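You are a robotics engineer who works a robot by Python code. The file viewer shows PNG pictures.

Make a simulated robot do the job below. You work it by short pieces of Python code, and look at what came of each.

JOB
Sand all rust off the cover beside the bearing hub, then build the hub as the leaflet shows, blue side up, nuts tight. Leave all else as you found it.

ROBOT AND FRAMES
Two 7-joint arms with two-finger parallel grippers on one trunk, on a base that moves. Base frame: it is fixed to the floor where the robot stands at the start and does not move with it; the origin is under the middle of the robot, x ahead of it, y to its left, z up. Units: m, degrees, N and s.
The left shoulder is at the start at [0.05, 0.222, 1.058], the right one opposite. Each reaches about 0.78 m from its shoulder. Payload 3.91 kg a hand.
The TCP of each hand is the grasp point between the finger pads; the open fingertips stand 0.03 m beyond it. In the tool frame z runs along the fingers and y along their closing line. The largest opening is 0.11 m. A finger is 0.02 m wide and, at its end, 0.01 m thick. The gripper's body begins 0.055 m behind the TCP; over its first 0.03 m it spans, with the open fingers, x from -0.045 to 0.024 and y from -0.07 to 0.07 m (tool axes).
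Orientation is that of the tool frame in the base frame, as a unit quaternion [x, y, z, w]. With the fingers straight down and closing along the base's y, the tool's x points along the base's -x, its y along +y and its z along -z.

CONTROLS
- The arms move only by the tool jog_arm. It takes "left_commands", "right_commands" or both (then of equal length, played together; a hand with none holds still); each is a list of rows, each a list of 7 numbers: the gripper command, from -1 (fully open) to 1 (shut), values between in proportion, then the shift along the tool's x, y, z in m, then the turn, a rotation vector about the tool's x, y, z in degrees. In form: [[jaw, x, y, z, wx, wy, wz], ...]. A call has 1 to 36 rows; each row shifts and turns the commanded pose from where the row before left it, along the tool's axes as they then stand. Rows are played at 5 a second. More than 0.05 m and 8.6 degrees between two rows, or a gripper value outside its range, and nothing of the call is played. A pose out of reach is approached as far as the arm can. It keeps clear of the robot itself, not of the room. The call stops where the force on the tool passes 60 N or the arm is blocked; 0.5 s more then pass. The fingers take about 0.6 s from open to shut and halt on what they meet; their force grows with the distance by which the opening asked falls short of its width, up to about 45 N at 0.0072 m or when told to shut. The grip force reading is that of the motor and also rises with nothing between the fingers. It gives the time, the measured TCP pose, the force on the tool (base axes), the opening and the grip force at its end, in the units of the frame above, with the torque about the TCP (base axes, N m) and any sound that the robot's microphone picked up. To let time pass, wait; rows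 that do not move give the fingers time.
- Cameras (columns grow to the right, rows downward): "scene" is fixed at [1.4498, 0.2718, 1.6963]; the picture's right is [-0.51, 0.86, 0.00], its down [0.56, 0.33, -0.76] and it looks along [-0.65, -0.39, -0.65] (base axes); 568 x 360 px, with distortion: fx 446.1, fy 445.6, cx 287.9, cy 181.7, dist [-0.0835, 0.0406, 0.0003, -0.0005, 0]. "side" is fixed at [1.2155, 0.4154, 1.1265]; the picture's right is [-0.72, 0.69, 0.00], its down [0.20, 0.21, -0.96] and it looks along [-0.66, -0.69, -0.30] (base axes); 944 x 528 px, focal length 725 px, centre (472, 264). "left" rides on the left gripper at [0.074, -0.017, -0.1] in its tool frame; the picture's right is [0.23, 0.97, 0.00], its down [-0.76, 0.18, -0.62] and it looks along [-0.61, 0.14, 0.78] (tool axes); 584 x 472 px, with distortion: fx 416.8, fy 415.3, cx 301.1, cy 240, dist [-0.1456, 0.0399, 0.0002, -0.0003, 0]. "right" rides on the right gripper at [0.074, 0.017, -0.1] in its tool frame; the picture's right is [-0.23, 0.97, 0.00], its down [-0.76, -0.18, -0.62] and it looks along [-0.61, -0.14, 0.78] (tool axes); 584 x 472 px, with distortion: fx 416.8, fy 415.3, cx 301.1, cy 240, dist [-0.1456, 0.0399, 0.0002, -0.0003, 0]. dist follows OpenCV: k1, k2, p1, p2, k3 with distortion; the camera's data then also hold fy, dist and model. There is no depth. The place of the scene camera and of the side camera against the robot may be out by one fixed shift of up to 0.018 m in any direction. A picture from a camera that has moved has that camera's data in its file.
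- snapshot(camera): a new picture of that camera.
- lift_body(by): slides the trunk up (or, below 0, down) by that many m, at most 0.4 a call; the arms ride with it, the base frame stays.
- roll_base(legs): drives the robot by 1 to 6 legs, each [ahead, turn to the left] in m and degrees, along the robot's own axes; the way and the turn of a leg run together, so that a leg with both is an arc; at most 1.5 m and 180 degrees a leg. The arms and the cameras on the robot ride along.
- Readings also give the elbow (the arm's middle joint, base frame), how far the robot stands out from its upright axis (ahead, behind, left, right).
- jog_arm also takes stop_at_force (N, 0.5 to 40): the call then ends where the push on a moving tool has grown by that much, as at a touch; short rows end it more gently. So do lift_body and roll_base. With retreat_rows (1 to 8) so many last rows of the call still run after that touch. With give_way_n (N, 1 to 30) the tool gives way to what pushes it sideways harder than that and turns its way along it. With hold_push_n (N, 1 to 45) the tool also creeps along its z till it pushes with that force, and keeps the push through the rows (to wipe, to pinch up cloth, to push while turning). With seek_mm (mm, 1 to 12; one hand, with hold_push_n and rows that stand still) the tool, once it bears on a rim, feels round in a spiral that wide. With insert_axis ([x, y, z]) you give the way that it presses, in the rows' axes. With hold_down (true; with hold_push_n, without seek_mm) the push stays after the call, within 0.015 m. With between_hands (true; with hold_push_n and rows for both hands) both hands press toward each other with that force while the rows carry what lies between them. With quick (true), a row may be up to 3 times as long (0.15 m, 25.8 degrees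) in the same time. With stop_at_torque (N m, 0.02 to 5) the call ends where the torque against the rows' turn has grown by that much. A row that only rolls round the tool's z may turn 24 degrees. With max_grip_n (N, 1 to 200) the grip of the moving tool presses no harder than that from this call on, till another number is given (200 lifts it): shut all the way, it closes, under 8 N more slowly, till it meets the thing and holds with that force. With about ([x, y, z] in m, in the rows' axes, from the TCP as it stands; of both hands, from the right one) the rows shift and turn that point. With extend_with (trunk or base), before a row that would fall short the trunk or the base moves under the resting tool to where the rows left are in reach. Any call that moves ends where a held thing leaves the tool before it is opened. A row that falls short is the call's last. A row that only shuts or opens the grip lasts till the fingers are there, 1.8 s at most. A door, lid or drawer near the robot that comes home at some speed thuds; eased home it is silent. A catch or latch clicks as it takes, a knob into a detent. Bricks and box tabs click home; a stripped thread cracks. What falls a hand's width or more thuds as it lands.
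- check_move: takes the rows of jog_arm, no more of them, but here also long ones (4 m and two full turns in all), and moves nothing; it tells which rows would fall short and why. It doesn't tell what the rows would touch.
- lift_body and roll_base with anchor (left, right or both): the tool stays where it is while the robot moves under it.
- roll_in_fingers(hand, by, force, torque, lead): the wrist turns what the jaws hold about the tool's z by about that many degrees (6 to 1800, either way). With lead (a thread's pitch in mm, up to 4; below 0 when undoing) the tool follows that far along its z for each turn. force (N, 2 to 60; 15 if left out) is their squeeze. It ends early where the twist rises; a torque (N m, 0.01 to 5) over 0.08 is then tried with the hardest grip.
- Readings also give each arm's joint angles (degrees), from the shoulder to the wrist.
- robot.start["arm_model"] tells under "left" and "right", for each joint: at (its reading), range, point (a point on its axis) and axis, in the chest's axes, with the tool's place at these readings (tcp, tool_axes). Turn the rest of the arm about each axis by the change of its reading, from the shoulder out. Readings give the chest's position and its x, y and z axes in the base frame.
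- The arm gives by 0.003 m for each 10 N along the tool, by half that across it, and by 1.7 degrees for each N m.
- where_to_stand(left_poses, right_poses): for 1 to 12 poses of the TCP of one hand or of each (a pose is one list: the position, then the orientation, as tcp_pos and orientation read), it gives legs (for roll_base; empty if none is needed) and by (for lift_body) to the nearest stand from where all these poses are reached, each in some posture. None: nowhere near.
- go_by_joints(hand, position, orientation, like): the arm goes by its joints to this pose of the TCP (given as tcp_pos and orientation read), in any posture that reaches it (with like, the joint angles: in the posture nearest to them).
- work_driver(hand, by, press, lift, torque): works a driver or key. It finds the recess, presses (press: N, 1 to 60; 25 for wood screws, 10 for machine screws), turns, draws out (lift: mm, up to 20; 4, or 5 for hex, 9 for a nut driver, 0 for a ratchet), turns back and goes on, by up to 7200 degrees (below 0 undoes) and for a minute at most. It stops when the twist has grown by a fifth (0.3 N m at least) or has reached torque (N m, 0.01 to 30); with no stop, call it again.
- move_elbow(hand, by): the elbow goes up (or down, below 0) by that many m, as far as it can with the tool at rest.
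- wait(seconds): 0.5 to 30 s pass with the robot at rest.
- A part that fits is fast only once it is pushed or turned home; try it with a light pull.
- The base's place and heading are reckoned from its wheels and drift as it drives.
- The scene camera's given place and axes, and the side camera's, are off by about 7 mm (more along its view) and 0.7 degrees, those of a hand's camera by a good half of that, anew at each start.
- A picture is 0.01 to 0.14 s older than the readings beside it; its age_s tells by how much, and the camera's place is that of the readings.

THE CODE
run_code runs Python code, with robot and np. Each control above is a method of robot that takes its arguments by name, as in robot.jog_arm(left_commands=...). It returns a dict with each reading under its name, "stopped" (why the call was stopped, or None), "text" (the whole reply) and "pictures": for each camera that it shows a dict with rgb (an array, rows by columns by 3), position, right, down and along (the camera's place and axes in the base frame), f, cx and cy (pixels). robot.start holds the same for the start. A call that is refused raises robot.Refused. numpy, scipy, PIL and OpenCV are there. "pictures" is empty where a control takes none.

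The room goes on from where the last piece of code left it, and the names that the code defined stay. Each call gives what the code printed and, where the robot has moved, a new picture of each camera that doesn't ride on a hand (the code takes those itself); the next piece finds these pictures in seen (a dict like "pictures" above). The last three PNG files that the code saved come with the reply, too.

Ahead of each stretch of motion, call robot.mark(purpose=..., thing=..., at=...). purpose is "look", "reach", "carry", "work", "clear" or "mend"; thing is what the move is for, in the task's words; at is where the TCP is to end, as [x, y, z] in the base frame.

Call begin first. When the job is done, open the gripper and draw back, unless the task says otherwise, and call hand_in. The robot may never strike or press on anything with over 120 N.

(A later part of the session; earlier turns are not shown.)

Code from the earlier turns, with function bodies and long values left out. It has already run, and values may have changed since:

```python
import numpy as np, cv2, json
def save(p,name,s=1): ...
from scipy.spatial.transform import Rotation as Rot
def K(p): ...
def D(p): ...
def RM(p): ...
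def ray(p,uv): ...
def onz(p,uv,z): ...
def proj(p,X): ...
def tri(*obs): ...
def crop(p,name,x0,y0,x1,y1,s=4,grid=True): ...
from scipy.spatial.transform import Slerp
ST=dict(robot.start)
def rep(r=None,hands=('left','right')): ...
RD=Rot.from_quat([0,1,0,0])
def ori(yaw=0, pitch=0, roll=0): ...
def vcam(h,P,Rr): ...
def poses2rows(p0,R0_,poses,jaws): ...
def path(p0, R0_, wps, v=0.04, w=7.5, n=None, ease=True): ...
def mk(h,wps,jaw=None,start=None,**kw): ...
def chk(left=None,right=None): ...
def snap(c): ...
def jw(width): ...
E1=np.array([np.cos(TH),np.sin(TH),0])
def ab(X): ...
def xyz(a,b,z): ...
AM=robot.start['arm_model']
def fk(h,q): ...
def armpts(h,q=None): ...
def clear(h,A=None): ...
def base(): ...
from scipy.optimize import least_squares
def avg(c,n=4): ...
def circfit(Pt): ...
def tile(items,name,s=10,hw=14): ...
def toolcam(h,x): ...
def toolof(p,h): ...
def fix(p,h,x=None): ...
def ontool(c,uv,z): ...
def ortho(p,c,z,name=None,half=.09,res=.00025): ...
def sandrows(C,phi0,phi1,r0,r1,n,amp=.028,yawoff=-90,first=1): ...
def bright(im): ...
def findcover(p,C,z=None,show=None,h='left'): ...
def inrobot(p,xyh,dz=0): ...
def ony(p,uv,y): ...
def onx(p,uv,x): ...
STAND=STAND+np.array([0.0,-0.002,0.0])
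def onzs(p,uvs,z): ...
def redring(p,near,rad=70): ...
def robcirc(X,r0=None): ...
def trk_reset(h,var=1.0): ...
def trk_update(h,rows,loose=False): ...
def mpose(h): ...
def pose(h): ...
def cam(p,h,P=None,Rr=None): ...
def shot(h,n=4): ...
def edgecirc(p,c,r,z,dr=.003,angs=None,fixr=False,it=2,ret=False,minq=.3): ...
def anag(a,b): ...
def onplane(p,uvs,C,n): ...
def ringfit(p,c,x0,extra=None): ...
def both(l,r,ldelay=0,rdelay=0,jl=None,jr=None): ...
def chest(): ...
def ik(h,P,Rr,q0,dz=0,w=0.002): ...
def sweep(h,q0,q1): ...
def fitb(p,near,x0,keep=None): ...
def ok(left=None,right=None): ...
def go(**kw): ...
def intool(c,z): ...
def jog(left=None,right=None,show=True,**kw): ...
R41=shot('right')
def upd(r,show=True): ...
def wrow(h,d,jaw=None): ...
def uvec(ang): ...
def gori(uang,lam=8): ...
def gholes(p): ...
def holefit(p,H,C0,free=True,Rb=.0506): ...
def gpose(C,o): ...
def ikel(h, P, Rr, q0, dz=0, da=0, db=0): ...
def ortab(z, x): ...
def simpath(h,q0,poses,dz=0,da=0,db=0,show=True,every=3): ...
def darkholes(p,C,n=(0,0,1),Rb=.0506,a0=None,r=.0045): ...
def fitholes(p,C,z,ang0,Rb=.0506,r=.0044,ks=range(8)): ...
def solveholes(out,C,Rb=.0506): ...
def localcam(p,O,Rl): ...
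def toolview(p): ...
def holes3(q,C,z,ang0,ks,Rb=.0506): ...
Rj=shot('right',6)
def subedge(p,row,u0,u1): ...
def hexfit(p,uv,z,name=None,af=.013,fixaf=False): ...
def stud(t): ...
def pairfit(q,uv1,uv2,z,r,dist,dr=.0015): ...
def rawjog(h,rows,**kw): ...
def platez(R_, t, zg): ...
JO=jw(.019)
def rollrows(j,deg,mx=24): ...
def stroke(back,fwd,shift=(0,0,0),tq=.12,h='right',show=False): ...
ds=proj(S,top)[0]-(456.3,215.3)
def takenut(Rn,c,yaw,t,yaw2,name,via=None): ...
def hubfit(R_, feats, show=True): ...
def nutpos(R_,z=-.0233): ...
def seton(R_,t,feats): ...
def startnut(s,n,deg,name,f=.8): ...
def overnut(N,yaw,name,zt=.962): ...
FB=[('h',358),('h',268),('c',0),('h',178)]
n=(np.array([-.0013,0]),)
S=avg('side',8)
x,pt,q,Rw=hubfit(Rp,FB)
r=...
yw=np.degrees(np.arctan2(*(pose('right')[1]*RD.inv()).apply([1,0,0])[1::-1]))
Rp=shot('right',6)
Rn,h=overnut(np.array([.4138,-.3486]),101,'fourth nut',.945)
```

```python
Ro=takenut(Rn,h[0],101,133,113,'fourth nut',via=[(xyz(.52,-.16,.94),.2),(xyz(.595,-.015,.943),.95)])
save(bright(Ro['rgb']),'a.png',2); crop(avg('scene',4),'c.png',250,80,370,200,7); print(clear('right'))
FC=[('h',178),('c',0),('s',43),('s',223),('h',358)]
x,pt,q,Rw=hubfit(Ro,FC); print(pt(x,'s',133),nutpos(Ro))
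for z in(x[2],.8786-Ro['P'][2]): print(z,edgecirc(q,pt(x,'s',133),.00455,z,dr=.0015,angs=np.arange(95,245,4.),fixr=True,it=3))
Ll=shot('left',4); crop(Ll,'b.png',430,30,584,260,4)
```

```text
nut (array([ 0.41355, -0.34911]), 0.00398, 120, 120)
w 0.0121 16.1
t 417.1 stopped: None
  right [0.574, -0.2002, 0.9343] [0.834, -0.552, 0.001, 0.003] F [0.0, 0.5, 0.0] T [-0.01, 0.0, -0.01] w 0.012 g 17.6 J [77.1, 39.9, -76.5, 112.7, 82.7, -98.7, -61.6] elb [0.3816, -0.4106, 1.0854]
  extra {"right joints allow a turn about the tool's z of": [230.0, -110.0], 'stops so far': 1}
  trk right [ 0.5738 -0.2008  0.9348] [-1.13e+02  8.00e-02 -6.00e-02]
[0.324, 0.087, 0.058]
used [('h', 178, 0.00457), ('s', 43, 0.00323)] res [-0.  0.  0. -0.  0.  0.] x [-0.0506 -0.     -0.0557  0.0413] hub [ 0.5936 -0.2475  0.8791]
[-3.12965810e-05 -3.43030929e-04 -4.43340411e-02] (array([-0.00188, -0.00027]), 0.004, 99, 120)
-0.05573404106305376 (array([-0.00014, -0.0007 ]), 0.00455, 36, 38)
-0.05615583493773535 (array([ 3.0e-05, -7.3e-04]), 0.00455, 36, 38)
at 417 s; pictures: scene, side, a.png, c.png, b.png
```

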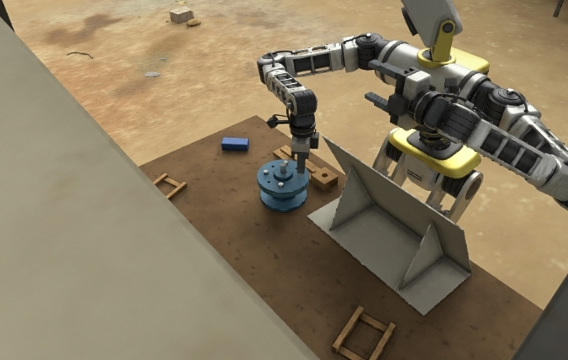

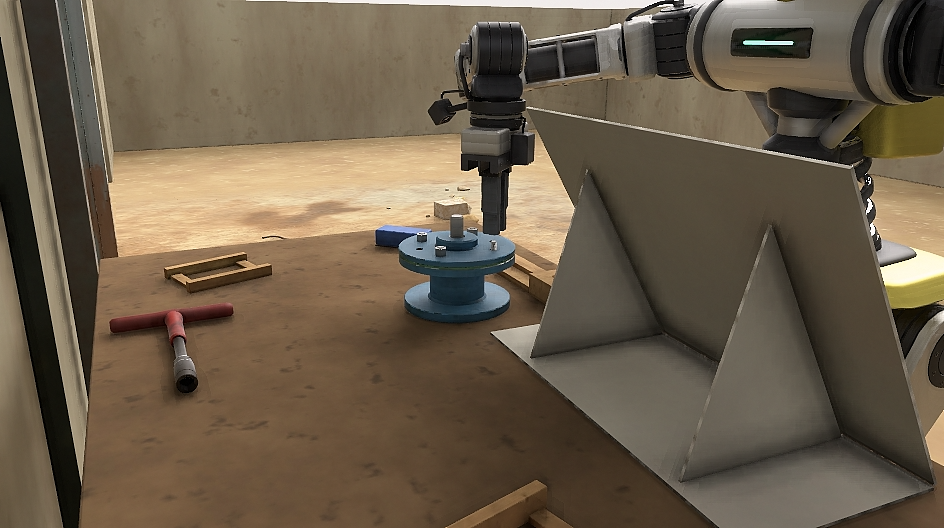

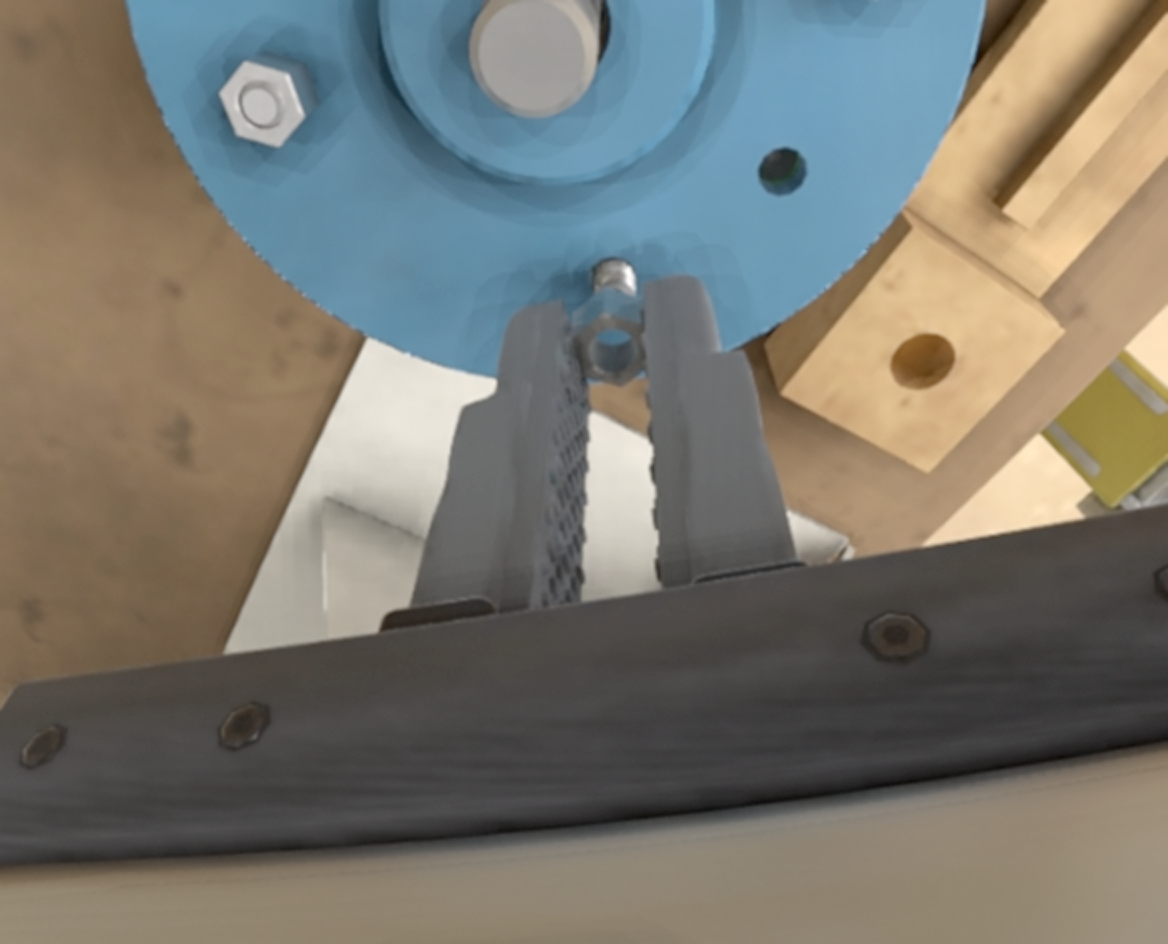

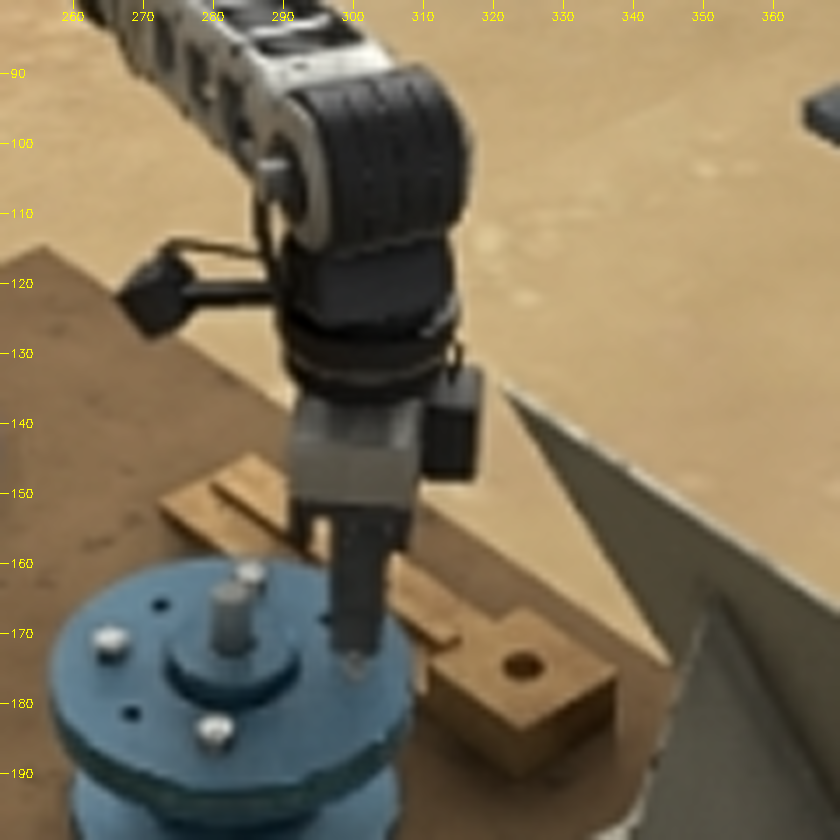

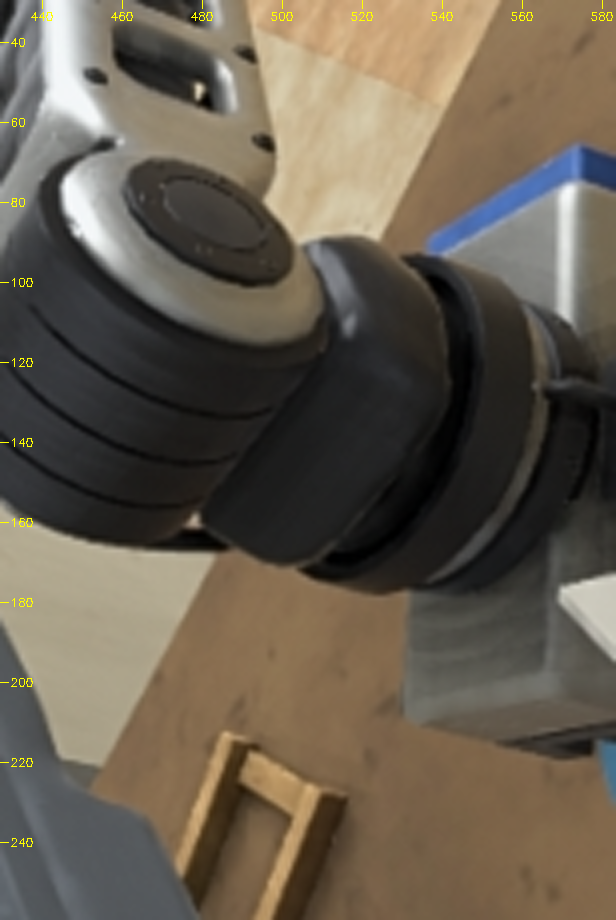

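```python
dd=Rw.apply([.0013,0,0])
r=jog(right=[wrow('right',dd+[0,0,-.004]),wrow('right',[0,0,-.0045])]+[wrow('right',[0,0,-.0012])]*10,stop_at_force=3)
Rp=shot('right',6); x,pt,q,Rw=hubfit(Rp,FC); s=pt(x,'s',133); n=nutpos(Rp); print('stud',s.round(4),'nut',n,'d',(s[:2]-n[0]).round(4))
crop(bright(Rp['rgb']),'b.png',270,120,345,205,10)
```

```text
t 419.9 stopped: stopped in row 11 (right hand): the force on the tool changed by as much as was asked; the commanded pose now lies on the row's line, as far along as the tool got
  right [0.5738, -0.1998, 0.9186] [0.834, -0.552, 0.0, 0.001] F [-0.3, -0.6, 0.5] T [0.01, -0.01, 0.0] w 0.012 g 17.3 J [75.3, 40.1, -77.5, 112.7, 80.7, -97.2, -61.9] elb [0.3779, -0.4056, 1.0792]
  extra {"right joints allow a turn about the tool's z of": [240.0, -110.0], 'stops so far': 1, 'stopped in row 11 (right hand)': "the force on the tool changed by as much as was asked; the commanded pose now lies on the row's line, as far along as the tool got"}
  trk right [ 0.5736 -0.1999  0.9186] [-1.13e+02  7.00e-02 -7.00e-02]
used [('h', 178, 0.00458), ('c', 0, 0.00692), ('s', 43, 0.00319)] res [ 0.1 -0.7  0.1  1.4 -0.4 -0.8 -0.   0. ] x [-0.0516 -0.0002 -0.0404 -0.0052] hub [ 0.5939 -0.2474  0.8783]
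stud [-0.001  -0.0006 -0.029 ] nut (array([-0.00188, -0.00019]), 0.004, 88, 120) d [ 0.0009 -0.0004]
at 420 s; pictures: scene, side, b.png
```

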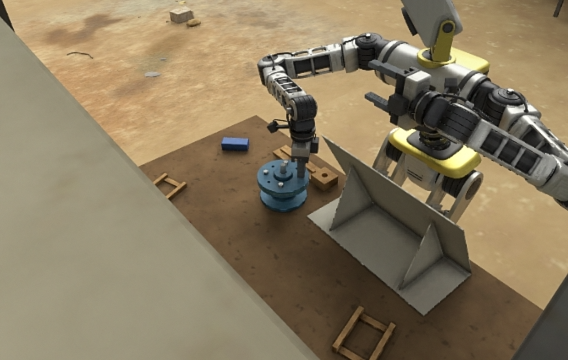

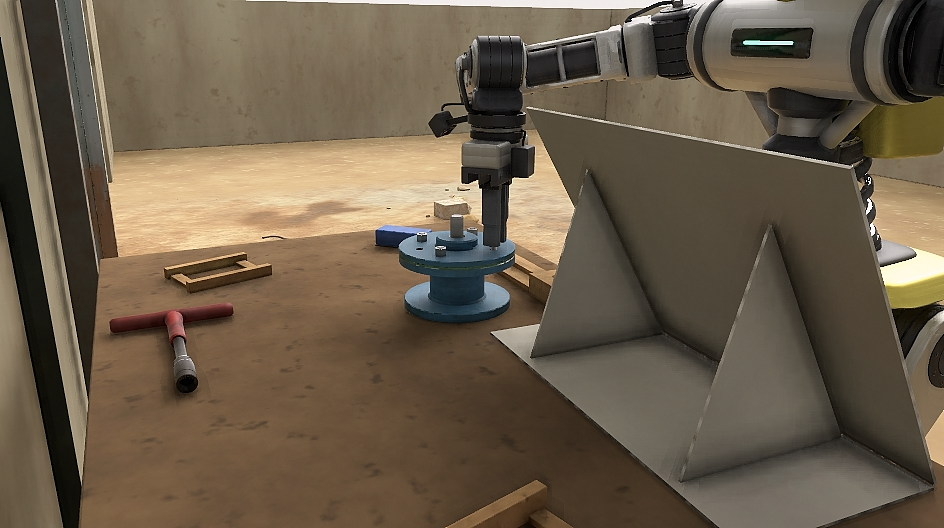

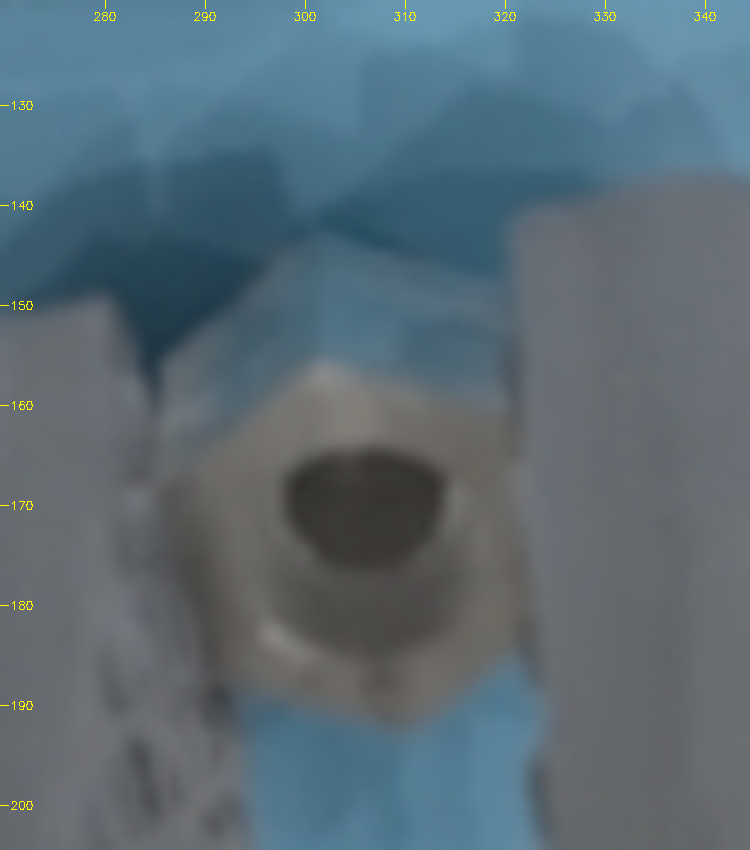

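```python
n=(np.array([-.0013,0]),); r=startnut(np.array([-.0013,0]),n,140,'fourth nut')
crop(avg('scene',4),'c.png',250,80,370,200,7); crop(avg('side',4),'a.png',430,60,610,280,4)
```

```text
t 422.0 stopped: None
  left [0.6311, 0.0115, 1.2602] [-0.128, -0.694, 0.696, 0.128] F [0.7, 0.1, -0.4] T [-0.03, 0.0, 0.01] w 0.0639 g 0.0 J [89.4, 60.6, -63.8, 112.3, -17.8, 43.2, -144.0] elb [0.6056, 0.4341, 1.1408]
  right [0.5755, -0.2022, 0.9186] [0.234, 0.972, 0.0, 0.0] F [-0.5, -1.2, 4.6] T [-0.03, 0.05, -0.01] w 0.012 g 17.7 J [66.6, 38.0, -67.0, 112.1, 75.8, -104.1, 76.0] elb [0.3758, -0.4002, 1.0451]
  extra {"right joints allow a turn about the tool's z of": [100.0, -250.0], 'stops so far': 1}
at 422 s; pictures: scene, side, c.png, a.png
```

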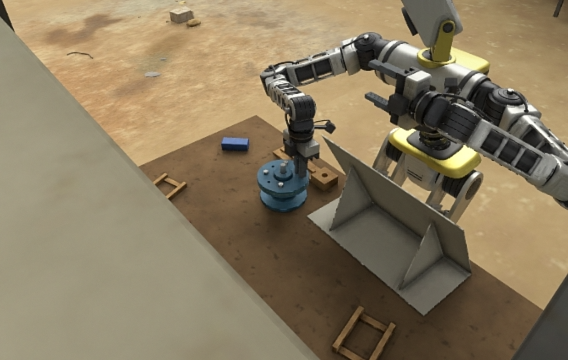

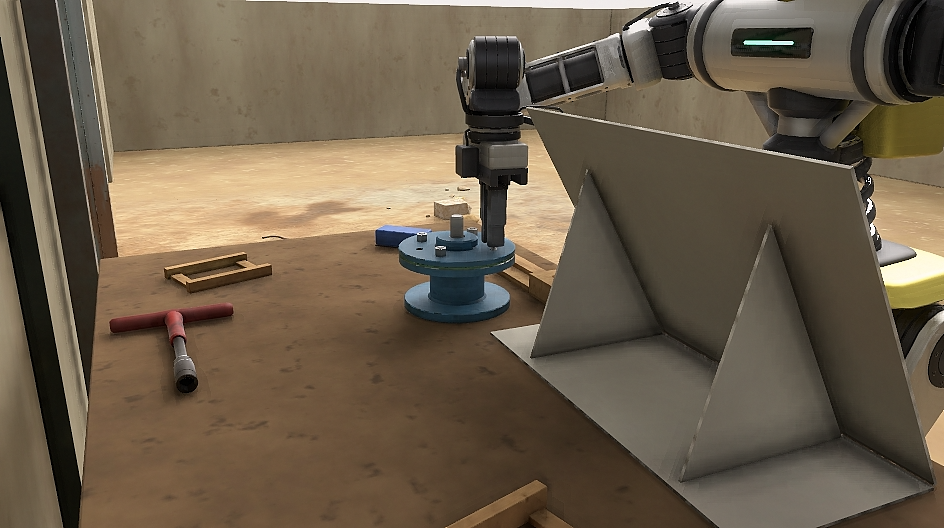

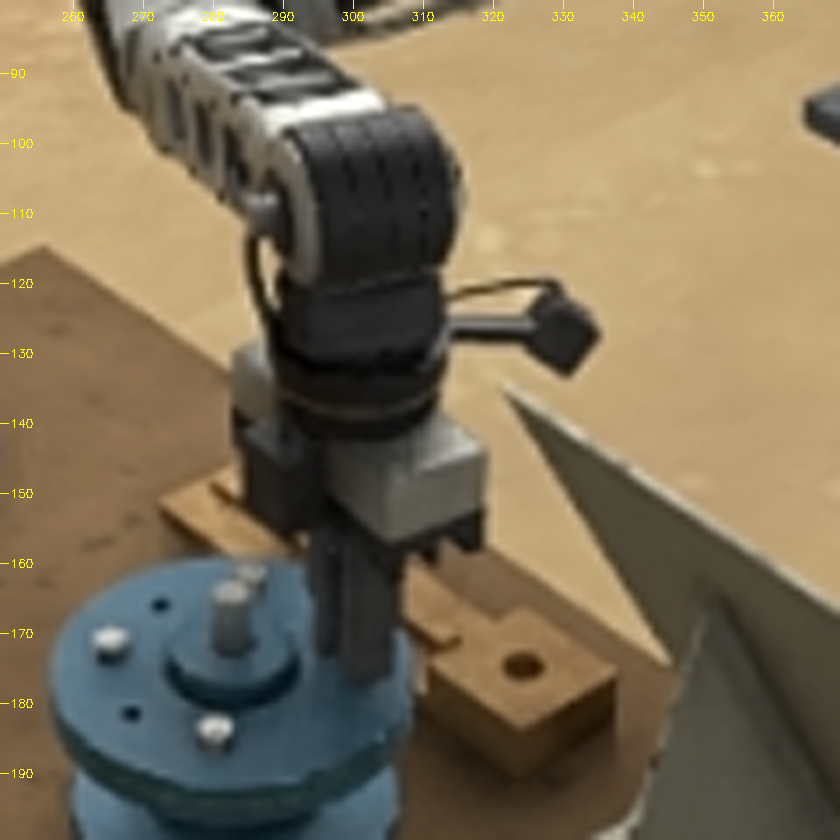

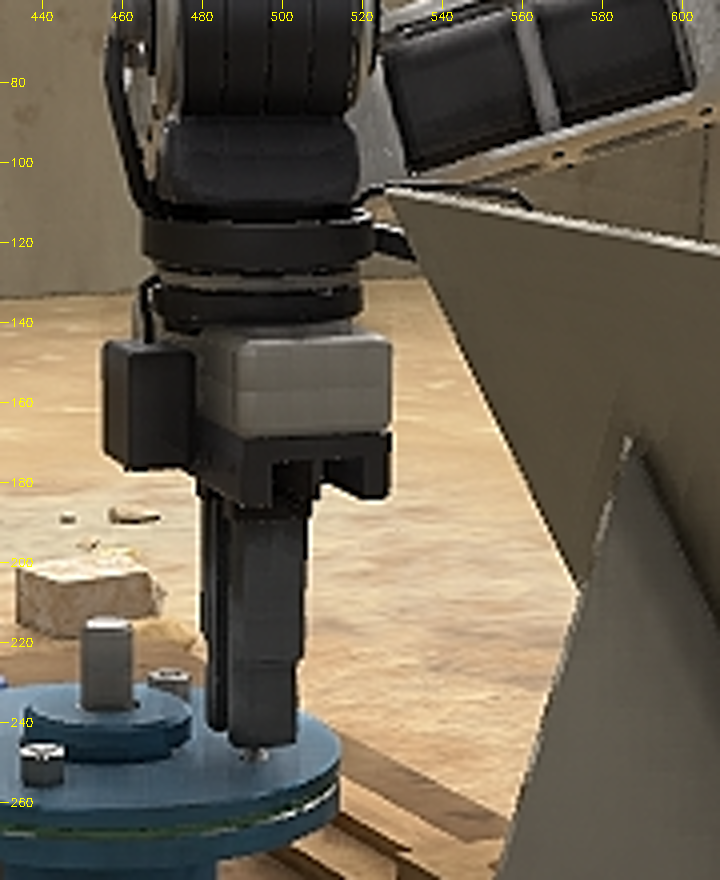

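```python
ok(right=rollrows(JO,-240))
r=stroke(240,240,(.0008,0,0))
for i in range(7):
    if r['stopped'] is None: r=stroke(240,240,(0,0,.0008))
yw=np.degrees(np.arctan2(*(pose('right')[1]*RD.inv()).apply([1,0,0])[1::-1])); print('yaw',yw)
Rp=shot('right',6); save(bright(Rp['rgb']),'a.png',2); S=avg('side',8); crop(S,'c.png',400,190,530,280,8)
```

```text
t 428.3 stop None z 0.9149 w 0.012 F [-4.4, 0.6, -0.2] T [0.03, 0.03, -0.01] J7 76.8 elb z 1.052
t 434.6 stop None z 0.9144 w 0.012 F [-1.8, 2.6, 0.3] T [0.04, 0.04, -0.02] J7 76.8 elb z 1.048
t 440.5 stop None z 0.9128 w 0.012 F [-1.1, 1.3, 0.4] T [0.06, 0.12, 0.02] J7 76.3 elb z 1.0511
t 447.1 stop None z 0.9124 w 0.012 F [-0.3, 0.8, -2.8] T [0.04, -0.03, -0.03] J7 76.6 elb z 1.0503
t 452.9 stop None z 0.9125 w 0.012 F [-3.0, 0.0, -0.1] T [0.07, 0.11, 0.02] J7 76.5 elb z 1.0494
STOP: stopped in row 19 (right hand): the torque grew by the amount asked; the commanded pose is now the measured one
t 458.0 stop stopped in row 19 (right hand): the torque grew by the amount asked; the commanded pose is now the measured one z 0.9125 w 0.0126 F [-0.3, 0.6, 0.1] T [-0.01, 0.01, -0.01] J7 -50.5 elb z 1.0731
yaw 101.03432816752996
at 458 s; pictures: scene, side, a.png, c.png
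```

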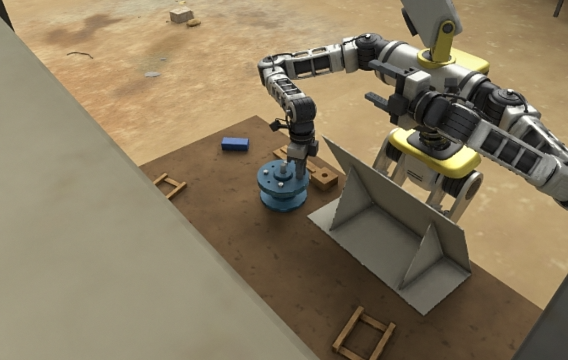

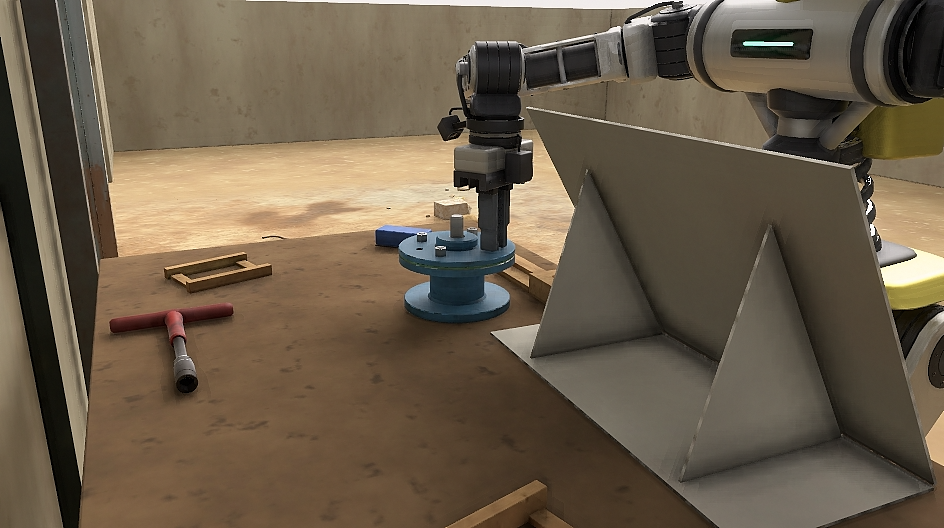

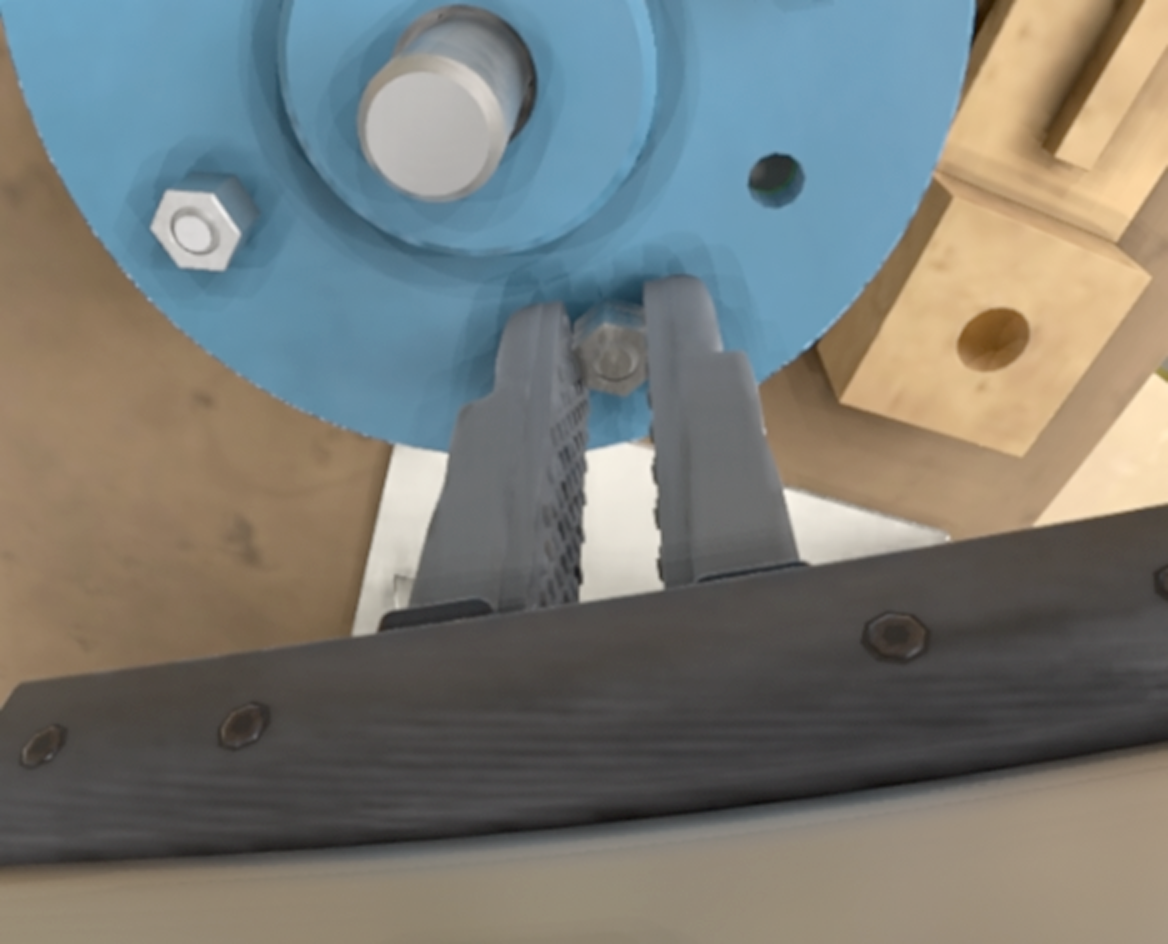

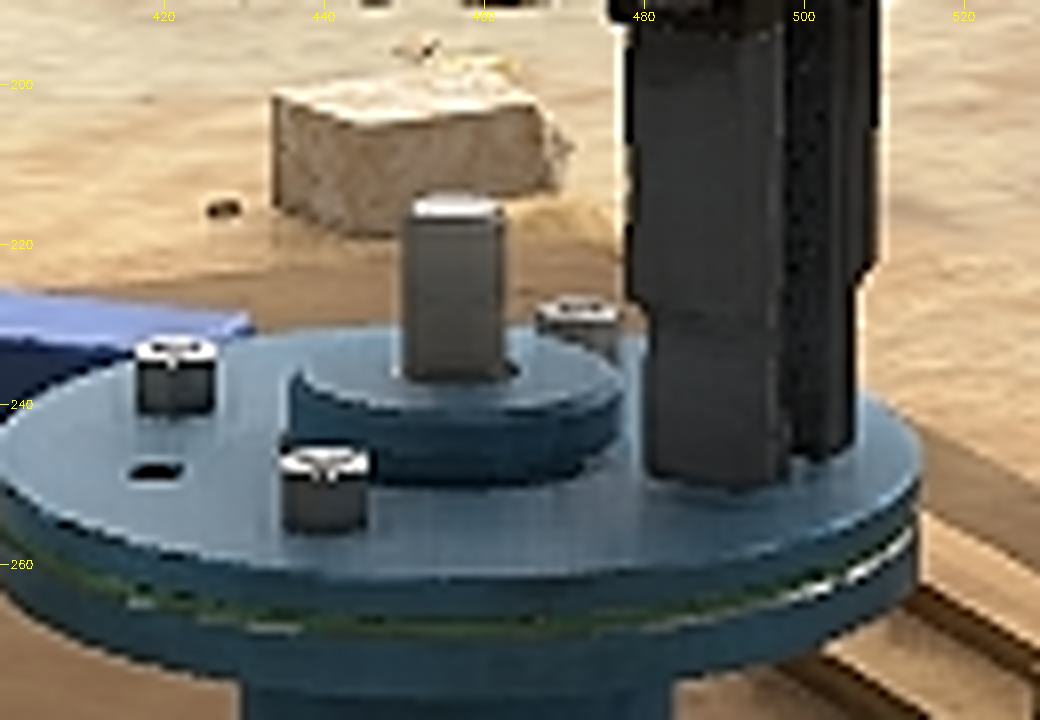

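```python
S=avg('side',10); crop(bright(S['rgb']),'a.png',100,290,250,405,8)
crop(bright(np.asarray(R41['rgb'])),'b.png',0,60,200,160,6)
crop(bright(S['rgb']),'c.png',168,352,208,398,20)
def sidez(uv,z): return onz(S,np.array(uv)+ds,z)
for nm,uv,z in(('bar far end',(111,326),.812),('bar near end',(232,309.5),.812),('junction',(173,318),.812),('socket end',(187,383.5),.811),('red end',(178,338),.811)):
    print(nm,ab(sidez(uv,z)).round(3))
print(R41.get('P'),ab(onz(R41,(163,106),.811)),ab(onz(R41,(36,100),.811)),ab(onz(R41,(0,98),.811)))
print(ab(onz(Rj,(29,258),.818)),ab(onz(Rj,(10,302),.815)),ab(onz(Rj,(82,333),.815)))
```

```text
bar far end [ 1.06  -0.08   0.812]
bar near end [ 0.923 -0.081  0.812]
junction [ 0.992 -0.079  0.812]
socket end [0.987 0.114 0.811]
red end [ 0.989 -0.012  0.811]
[ 0.94359363 -0.18607088  0.88918812] [0.9844 0.1041 0.811 ] [0.9824 0.05   0.811 ] [0.9815 0.0351 0.811 ]
[ 0.9147 -0.0963  0.818 ] [ 0.9931 -0.0915  0.815 ] [ 0.9837 -0.0166  0.815 ]
at 458 s; pictures: a.png, b.png, c.png
```

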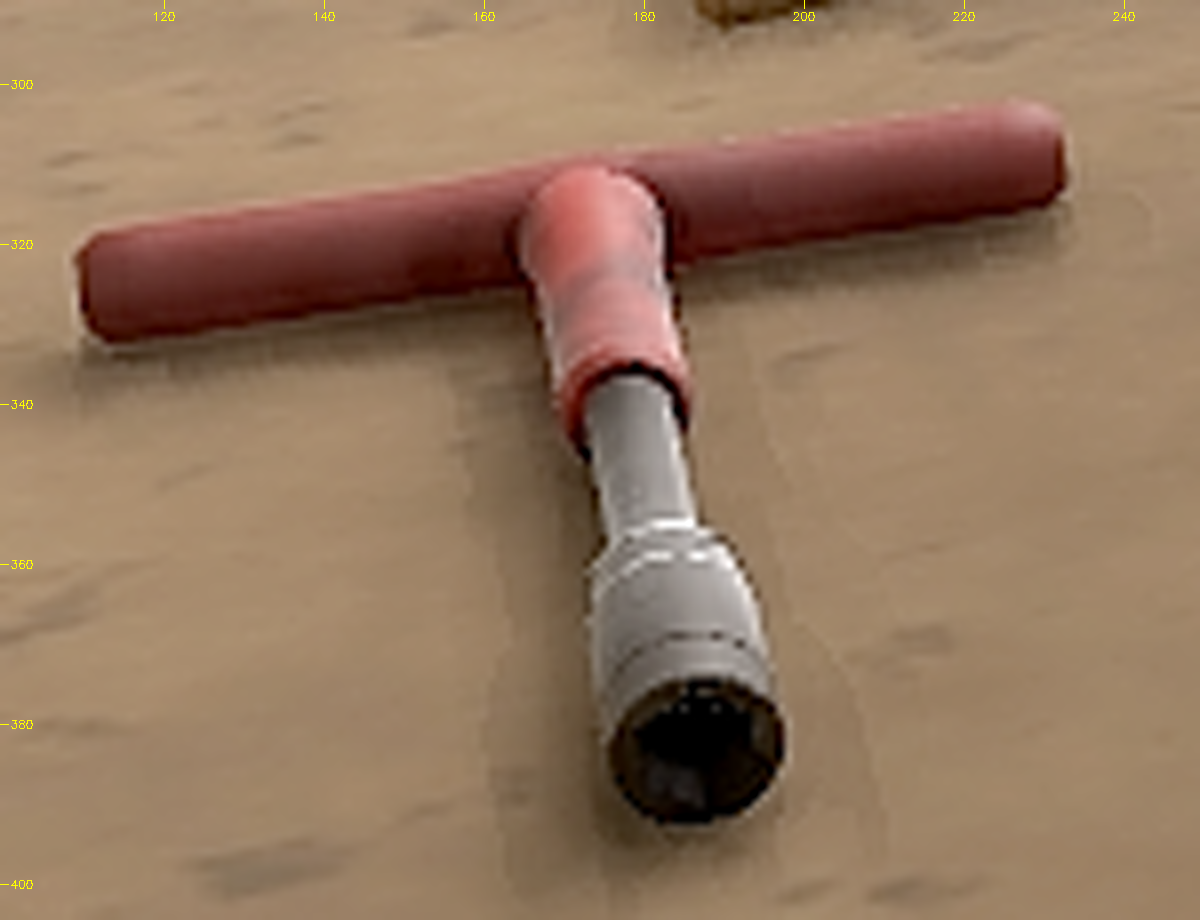

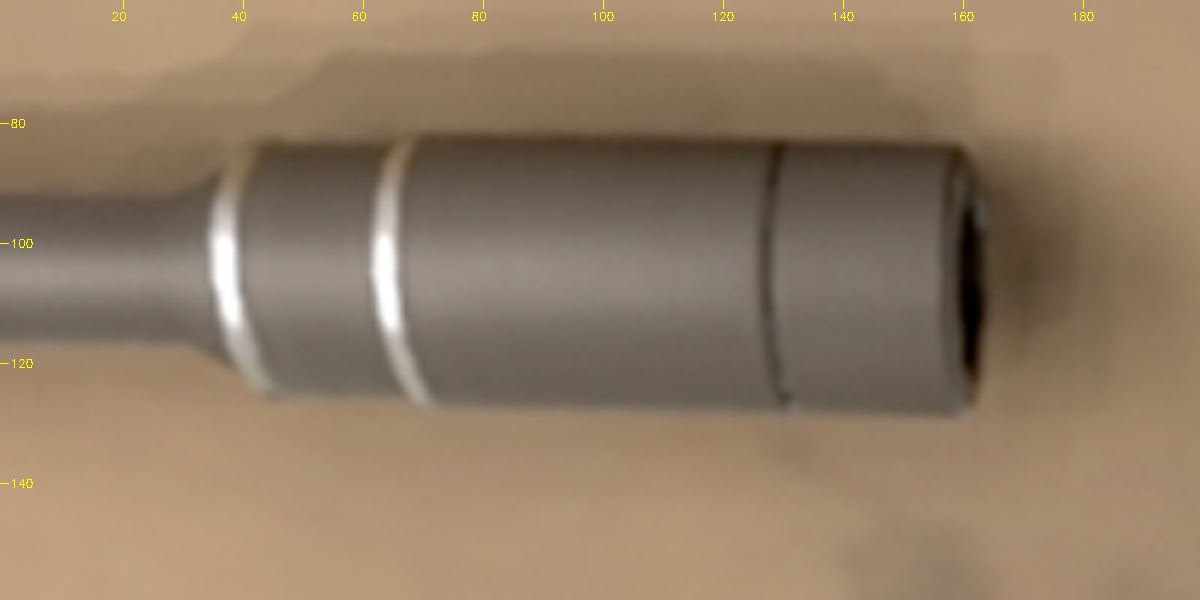

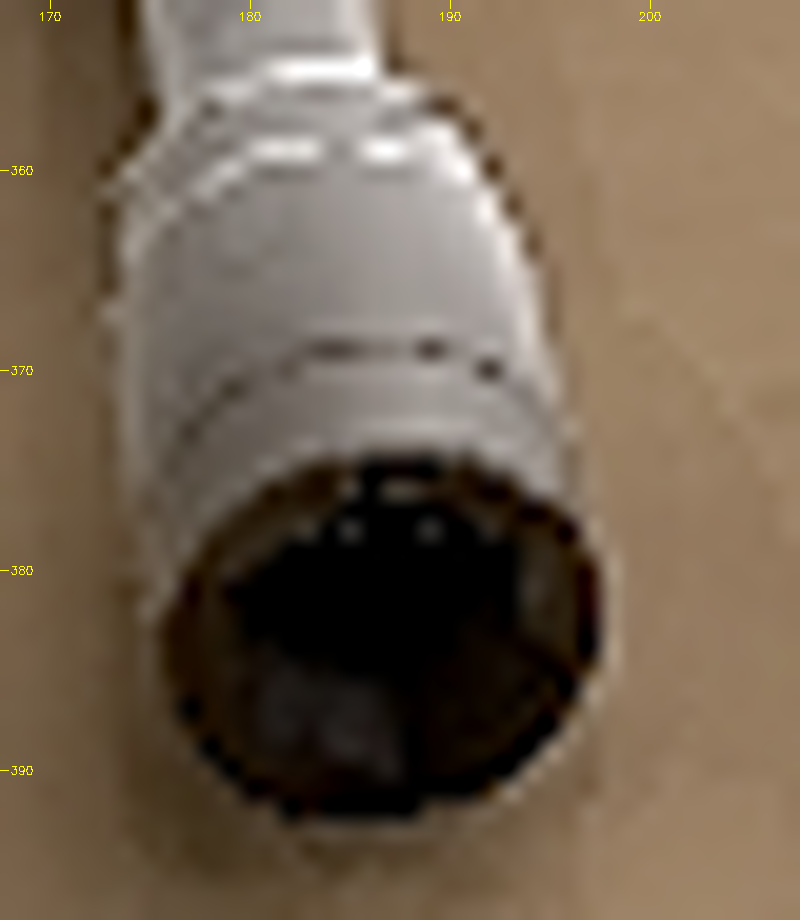

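```python
STAND0=STAND.copy()
aa=np.linspace(0,1,28); bb=np.linspace(.085,.507,43)
STAND=np.array([xyz(.462+(.604-.462)*s,b,.805+(1.062-.805)*s) for s in aa for b in bb])
DA=.108
qr=np.array(ST['right_joint angles'],float); ql=np.array(ST['left_joint angles'],float)
def tilt(th): 
    t=np.radians(th); return ortab([np.sin(t),0,-np.cos(t)],[0,-1,0])
WG=xyz(.986,-.010,.8095)
P,Rr=pose('right'); p0=(xyz(.62+DA,-.04,.985),ori(85))
q0,e=ik('right',p0[0]-DA*E1,p0[1],qr,w=.02); print(q0,e)
for th in(13,15,17,20):
    O=tilt(th); g=(WG-O.apply([0,0,.027]),O)
    q1,*o=simpath('right',q0,path(*p0,[(g[0]-O.apply([0,0,.06]),O),g]),da=DA,show=False); print(th,q1,o)
O=tilt(17); g=(WG-O.apply([0,0,.027]),O); q1,*o=simpath('right',q0,path(*p0,[(g[0]-O.apply([0,0,.06]),O),g]),da=DA,show=False)
HW=xyz(.73,.0,1.115)  # junction at the handover
for ang in(45,60,75):
    t=np.radians(ang); OH=ortab([np.cos(t),np.sin(t),0],[0,0,1]); hp=(HW-[0,0,.08]-OH.apply([0,0,.027]),OH)
    print('== handover',ang,round(np.degrees((O.inv()*OH).magnitude())))
    ps=path(*g,[(g[0]+[0,0,.06]-.02*E1,O),(xyz(.84,-.05,1.03),Slerp([0,1],Rot.concatenate([O,OH]))(.6)),hp]); print(simpath('right',q1,ps,da=DA,every=5))
Pl,Rl=pose('left'); Pl=Pl+DA*E1
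for yawt in(-30,-13,0,30,-60):
    OL2=ori(yawt-20.4); print('left yaw table',yawt)
    ps=path(Pl,Rl,[(HW+[0,0,.06],OL2),(HW-[0,0,.01],OL2)]); q2,*o=simpath('left',ql,ps,da=DA,show=False); print('  ',q2,o,ab(armpts('left',q2)[3]+DA*E1).round(2))
for t in(43,133,223,313):
    print(t)
    for o in ikel('left',np.r_[stud(t),1.065],ori(-20.4),q2,0,DA): print('  ',*o)
```

```text
[  81.6   47.6  -71.4  111.6   89.2 -103.5  -41.8] 0.0
13 [ 76.6   4.8 -78.1  22.4  70.8 -69.4 -71. ] [array([0.165, 0.174, 0.192]), np.float64(12.099999999999994), 0.01]
15 [ 75.6   8.6 -78.6  30.6  68.8 -68.5 -66.3] [array([0.18 , 0.192, 0.191]), np.float64(12.200000000000003), 0.01]
17 [ 74.8  11.4 -78.9  36.4  67.  -67.4 -62.8] [array([0.191, 0.204, 0.19 ]), np.float64(12.299999999999997), 0]
20 [ 73.6  14.6 -79.2  43.3  64.  -65.6 -58.4] [array([0.203, 0.216, 0.191]), np.float64(12.5), 0]
== handover 45 137
    4 [ 82.  33. -81.  84.  57. -75. -53.] 0.0 elb [ 0.63 -0.22  1.1 ] [0.262, 0.234, 0.25]
    9 [ 84.  52. -84. 114.  36. -65. -62.] 0.0 elb [ 0.57 -0.3   1.11] [0.288, 0.189, 0.189]
    14 [ 76.  73. -87. 131.   5. -38. -71.] 0.0 elb [ 0.48 -0.35  1.11] [0.289, 0.207, 0.203]
    19 [ 60.  86. -84. 139. -63. -19. -42.] 0.01 elb [ 0.41 -0.37  1.11] [0.289, 0.237, 0.161]
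    20 [ 59.  86. -85. 139. -73. -18. -36.] 0.01 elb [ 0.41 -0.37  1.12] [0.289, 0.239, 0.151]
(array([ 59.2,  86.5, -84.6, 139.4, -73.1, -18.4, -36.3]), array([0.204, 0.186, 0.151]), np.float64(4.599999999999994), 0.01)
== handover 60 147
    4 [ 81.  34. -80.  83.  58. -73. -54.] 0.0 elb [ 0.63 -0.22  1.09] [0.262, 0.239, 0.255]
    9 [ 81.  53. -82. 112.  41. -59. -64.] 0.0 elb [ 0.57 -0.3   1.11] [0.288, 0.205, 0.205]
    14 [ 74.  72. -83. 124.  18. -28. -76.] 0.0 elb [ 0.48 -0.35  1.1 ] [0.289, 0.23, 0.226]
    19 [ 17.  77. -31. 127. -19.   4. -76.] 0.02 elb [ 0.41 -0.36  1.06] [0.289, 0.267, 0.2]
    22 [ -1.  74. -13. 128. -20.  19. -92.] 0.0 elb [ 0.39 -0.36  1.04] [0.289, 0.275, 0.159]
(array([ -0.9,  73.7, -13.1, 128.2, -19.8,  19.3, -91.6]), array([0.204, 0.205, 0.159]), np.float64(15.800000000000011), 0.03)
== handover 75 158
    4 [ 80.  35. -79.  83.  58. -71. -55.] 0.0 elb [ 0.62 -0.23  1.09] [0.264, 0.241, 0.256]
    9 [ 78.  55. -80. 110.  44. -52. -68.] 0.0 elb [ 0.56 -0.31  1.1 ] [0.288, 0.219, 0.219]
    14 [ 74.  72. -83. 119.  33. -16. -87.] 0.0 elb [ 0.48 -0.35  1.11] [0.289, 0.256, 0.246]
    19 [  73.   79.  -90.  117.   19.   21. -103.] 0.0 elb [ 0.44 -0.37  1.11] [0.289, 0.297, 0.216]
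    23 [  73.   80.  -90.  116.    8.   39. -113.] 0.0 elb [ 0.44 -0.37  1.11] [0.289, 0.304, 0.165]
(array([  72.6,   79.6,  -90.5,  115.7,    7.7,   39.2, -113.3]), array([0.204, 0.217, 0.165]), np.float64(25.299999999999997), 0)
left yaw table -30
   [ 121.1  -17.9 -101.6   52.8  -53.8   92.1 -142.4] [array([0.137, 0.133, 0.158]), np.float64(1.1999999999999993), 0] [0.61 0.26 1.27]
left yaw table -13
   [ 122.6  -18.2 -104.    52.8  -51.    91.  -126.3] [array([0.141, 0.135, 0.158]), np.float64(0.8000000000000007), 0] [0.6  0.26 1.28]
left yaw table 0
   [ 123.7  -18.5 -106.    52.8  -48.8   90.1 -114. ] [array([0.144, 0.135, 0.158]), np.float64(0.6999999999999993), 0] [0.6  0.26 1.28]
left yaw table 30
   [ 126.3  -19.3 -110.5   52.7  -43.4   88.1  -85.9] [array([0.148, 0.136, 0.158]), np.float64(0.3000000000000007), 0] [0.59 0.25 1.29]
left yaw table -60
   [ 102.8  -19.   -70.8   52.8  -89.1  109.1 -166.6] [array([0.127, 0.131, 0.158]), np.float64(0.0), 1.83] [0.63 0.26 1.2 ]
43
   [ 90. -15. -66.  74. -97. 113. -92.] [0.648 0.273 1.143] [0.079, 0.092, 0.107]
   [ 97. -13. -73.  74. -88. 106. -92.] [0.649 0.284 1.173] [0.104, 0.12, 0.107]
   [103. -12. -81.  74. -79. 100. -93.] [0.645 0.291 1.203] [0.127, 0.147, 0.107]
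   [110. -11. -89.  74. -70.  93. -95.] [0.636 0.294 1.233] [0.149, 0.174, 0.107]
   [117. -11. -97.  74. -61.  87. -98.] [0.623 0.292 1.263] [0.171, 0.202, 0.107]
   [ 125.  -13. -106.   74.  -50.   80. -102.] [0.603 0.285 1.293] [0.192, 0.21, 0.107]
   [ 134.  -16. -116.   74.  -35.   73. -110.] [0.573 0.269 1.323] [0.213, 0.215, 0.107]
   [ 145.  -23. -130.   74.  -15.   68. -122.] [0.53  0.238 1.346] [0.233, 0.217, 0.107]
133
   [ 90. -15. -67.  88. -90. 113. -77.] [0.648 0.274 1.143] [0.079, 0.092, 0.074]
   [ 97. -13. -72.  88. -84. 106. -77.] [0.649 0.285 1.173] [0.104, 0.12, 0.074]
   [103. -11. -78.  88. -77. 100. -78.] [0.645 0.293 1.203] [0.127, 0.147, 0.074]
   [110. -10. -84.  88. -71.  93. -80.] [0.637 0.298 1.233] [0.149, 0.174, 0.074]
   [117. -10. -90.  88. -64.  87. -83.] [0.625 0.3   1.263] [0.17, 0.195, 0.074]
   [124. -10. -96.  88. -56.  80. -87.] [0.607 0.298 1.293] [0.191, 0.201, 0.074]
   [ 132.  -12. -103.   88.  -46.   74.  -92.] [0.582 0.291 1.323] [0.211, 0.205, 0.074]
   [ 142.  -15. -112.   88.  -32.   67. -101.] [0.545 0.276 1.353] [0.23, 0.207, 0.074]
   [ 158.  -23. -125.   88.   -6.   61. -120.] [0.476 0.237 1.378] [0.243, 0.207, 0.074]
223
313
at 458 s; pictures: none, as the robot has not moved
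```

```python
def ikb(h,P,Rr,q0,da,dh,ez=None,dz=0):
    # IK with the base moved by da along the table depth and turned by dh degrees
    x,y,_=ST['robot x, y, heading']; o=np.array([x,y,0]); T=Rot.from_euler('z',dh,degrees=True)
    c,C=chest(); c=o+T.apply(c-o)+da*E1+[0,0,dz]; C=T.as_matrix()@C
    Pl=C.T@(np.array(P)-c); Ml=C.T@Rr.as_matrix(); lo,hi=np.array(AM[h]['range']).T
    def res(q):
        p,M,pts=fk(h,q); return np.r_[(p-Pl)*1000,Rot.from_matrix(M.T@Ml).as_rotvec()*300,0 if ez is None else (pts[3][2]+c[2]-ez)*30,(q-q0)*.002]
    s=least_squares(res,np.clip(q0,lo+1,hi-1),bounds=(lo,hi)); p,M,pts=fk(h,s.x); A=np.vstack([pts,p])@C.T+c
    return s.x.round(0),round(float(np.linalg.norm(s.fun[:6])),1),ab(A[3]).round(2),clear(h,A)
q0=np.array([103,-12,-81,74,-79,100,-93.])
for da,dh,dz in((.108,0,0),(.085,-6,0),(.08,-10,0),(.07,-14,0),(.07,-10,.06)):
    print('==',da,dh,dz)
    for t in(43,133,223,313): print('  ',t,*ikb('left',np.r_[stud(t),1.065],ori(-20.4),q0,da,dh,1.21+dz,dz))
    print('   HW',*ikb('left',xyz(.72,.04,1.105),ori(-20.4),q0,da,dh,1.24+dz,dz))
print(robot.where_to_stand(left_poses=[[*map(float,stud(t)),1.065,*map(float,ori(y).as_quat())] for t in(43,133,223,313) for y in(-20,-80)])['text'])
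print(ST['stands out'])
```

```text
== 0.108 0 0
   43 [105. -11. -83.  74. -77.  98. -93.] 0.0 [0.64 0.29 1.21] [0.132, 0.153, 0.107]
   133 [105. -11. -79.  88. -76.  98. -79.] 0.0 [0.64 0.29 1.21] [0.132, 0.153, 0.074]
   223 [117. -23. -90.  71. -63.  88. -87.] 5.3 [0.6  0.24 1.25] [0.171, 0.191, 0.141]
   313 [112. -23. -90.  59. -69.  92. -98.] 13.9 [0.61 0.24 1.23] [0.154, 0.169, 0.153]
   HW [ 111.   -8.  -85.   67.  -71.  100. -103.] 0.0 [0.64 0.31 1.24] [0.153, 0.181, 0.132]
== 0.085 -6 0
   43 [105.  -4. -84.  76. -77.  98. -93.] 0.0 [0.64 0.29 1.21] [0.132, 0.154, 0.107]
   133 [104.  -4. -81.  90. -75.  98. -79.] 0.0 [0.65 0.29 1.21] [0.132, 0.154, 0.074]
   223 [106. -18. -81.  71. -77.  98. -83.] 0.0 [0.62 0.22 1.21] [0.137, 0.149, 0.145]
   313 [106. -20. -85.  54. -77.  98. -99.] 0.0 [0.61 0.22 1.21] [0.138, 0.148, 0.165]
   HW [ 111.   -1.  -87.   69.  -71.  100. -103.] 0.0 [0.64 0.31 1.24] [0.153, 0.181, 0.132]
== 0.08 -10 0
   43 [105.   1. -85.  79. -77.  98. -91.] 0.0 [0.66 0.29 1.21] [0.129, 0.157, 0.107]
   133 [104.   1. -81.  93. -75.  98. -76.] 0.0 [0.66 0.29 1.21] [0.129, 0.157, 0.074]
   223 [105. -13. -82.  74. -77.  98. -81.] 0.0 [0.63 0.22 1.21] [0.134, 0.15, 0.145]
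   313 [105. -15. -86.  59. -77.  98. -96.] 0.0 [0.63 0.22 1.21] [0.135, 0.15, 0.165]
   HW [ 111.    5.  -88.   73.  -71.  100. -100.] 0.0 [0.65 0.31 1.24] [0.149, 0.184, 0.132]
== 0.07 -14 0
   43 [105.   6. -85.  82. -76.  98. -90.] 0.0 [0.66 0.29 1.21] [0.128, 0.159, 0.107]
   133 [104.   6. -82.  95. -75.  98. -75.] 0.0 [0.66 0.29 1.21] [0.128, 0.159, 0.074]
   223 [105.  -8. -83.  77. -77.  98. -79.] 0.0 [0.64 0.22 1.21] [0.132, 0.152, 0.145]
   313 [105.  -9. -86.  62. -77.  98. -94.] 0.0 [0.64 0.22 1.21] [0.132, 0.152, 0.165]
   HW [111.  10. -89.  75. -71. 100. -99.] 0.0 [0.66 0.32 1.24] [0.147, 0.185, 0.132]
== 0.07 -10 0.06
   43 [105.   1. -97.  81. -74.  86. -93.] 0.0 [0.65 0.3  1.27] [0.189, 0.208, 0.107]
   133 [105.   2. -93.  95. -75.  86. -78.] 0.0 [0.65 0.3  1.27] [0.189, 0.197, 0.074]
   223 [106. -13. -95.  77. -73.  86. -83.] 0.0 [0.62 0.23 1.27] [0.194, 0.201, 0.145]
   313 [ 106.  -14. -100.   61.  -69.   86.  -98.] 0.0 [0.62 0.22 1.27] [0.195, 0.205, 0.165]
   HW [ 112.    5. -101.   76.  -67.   87. -102.] 0.0 [0.64 0.32 1.3 ] [0.209, 0.241, 0.132]
legs: [[0.0, -71.6], [0.2372, 0.0], [0.0, 71.6]]
by: 0.0
[0.458, 0.293, 0.542, 0.464]
at 458 s; pictures: scene, side
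```

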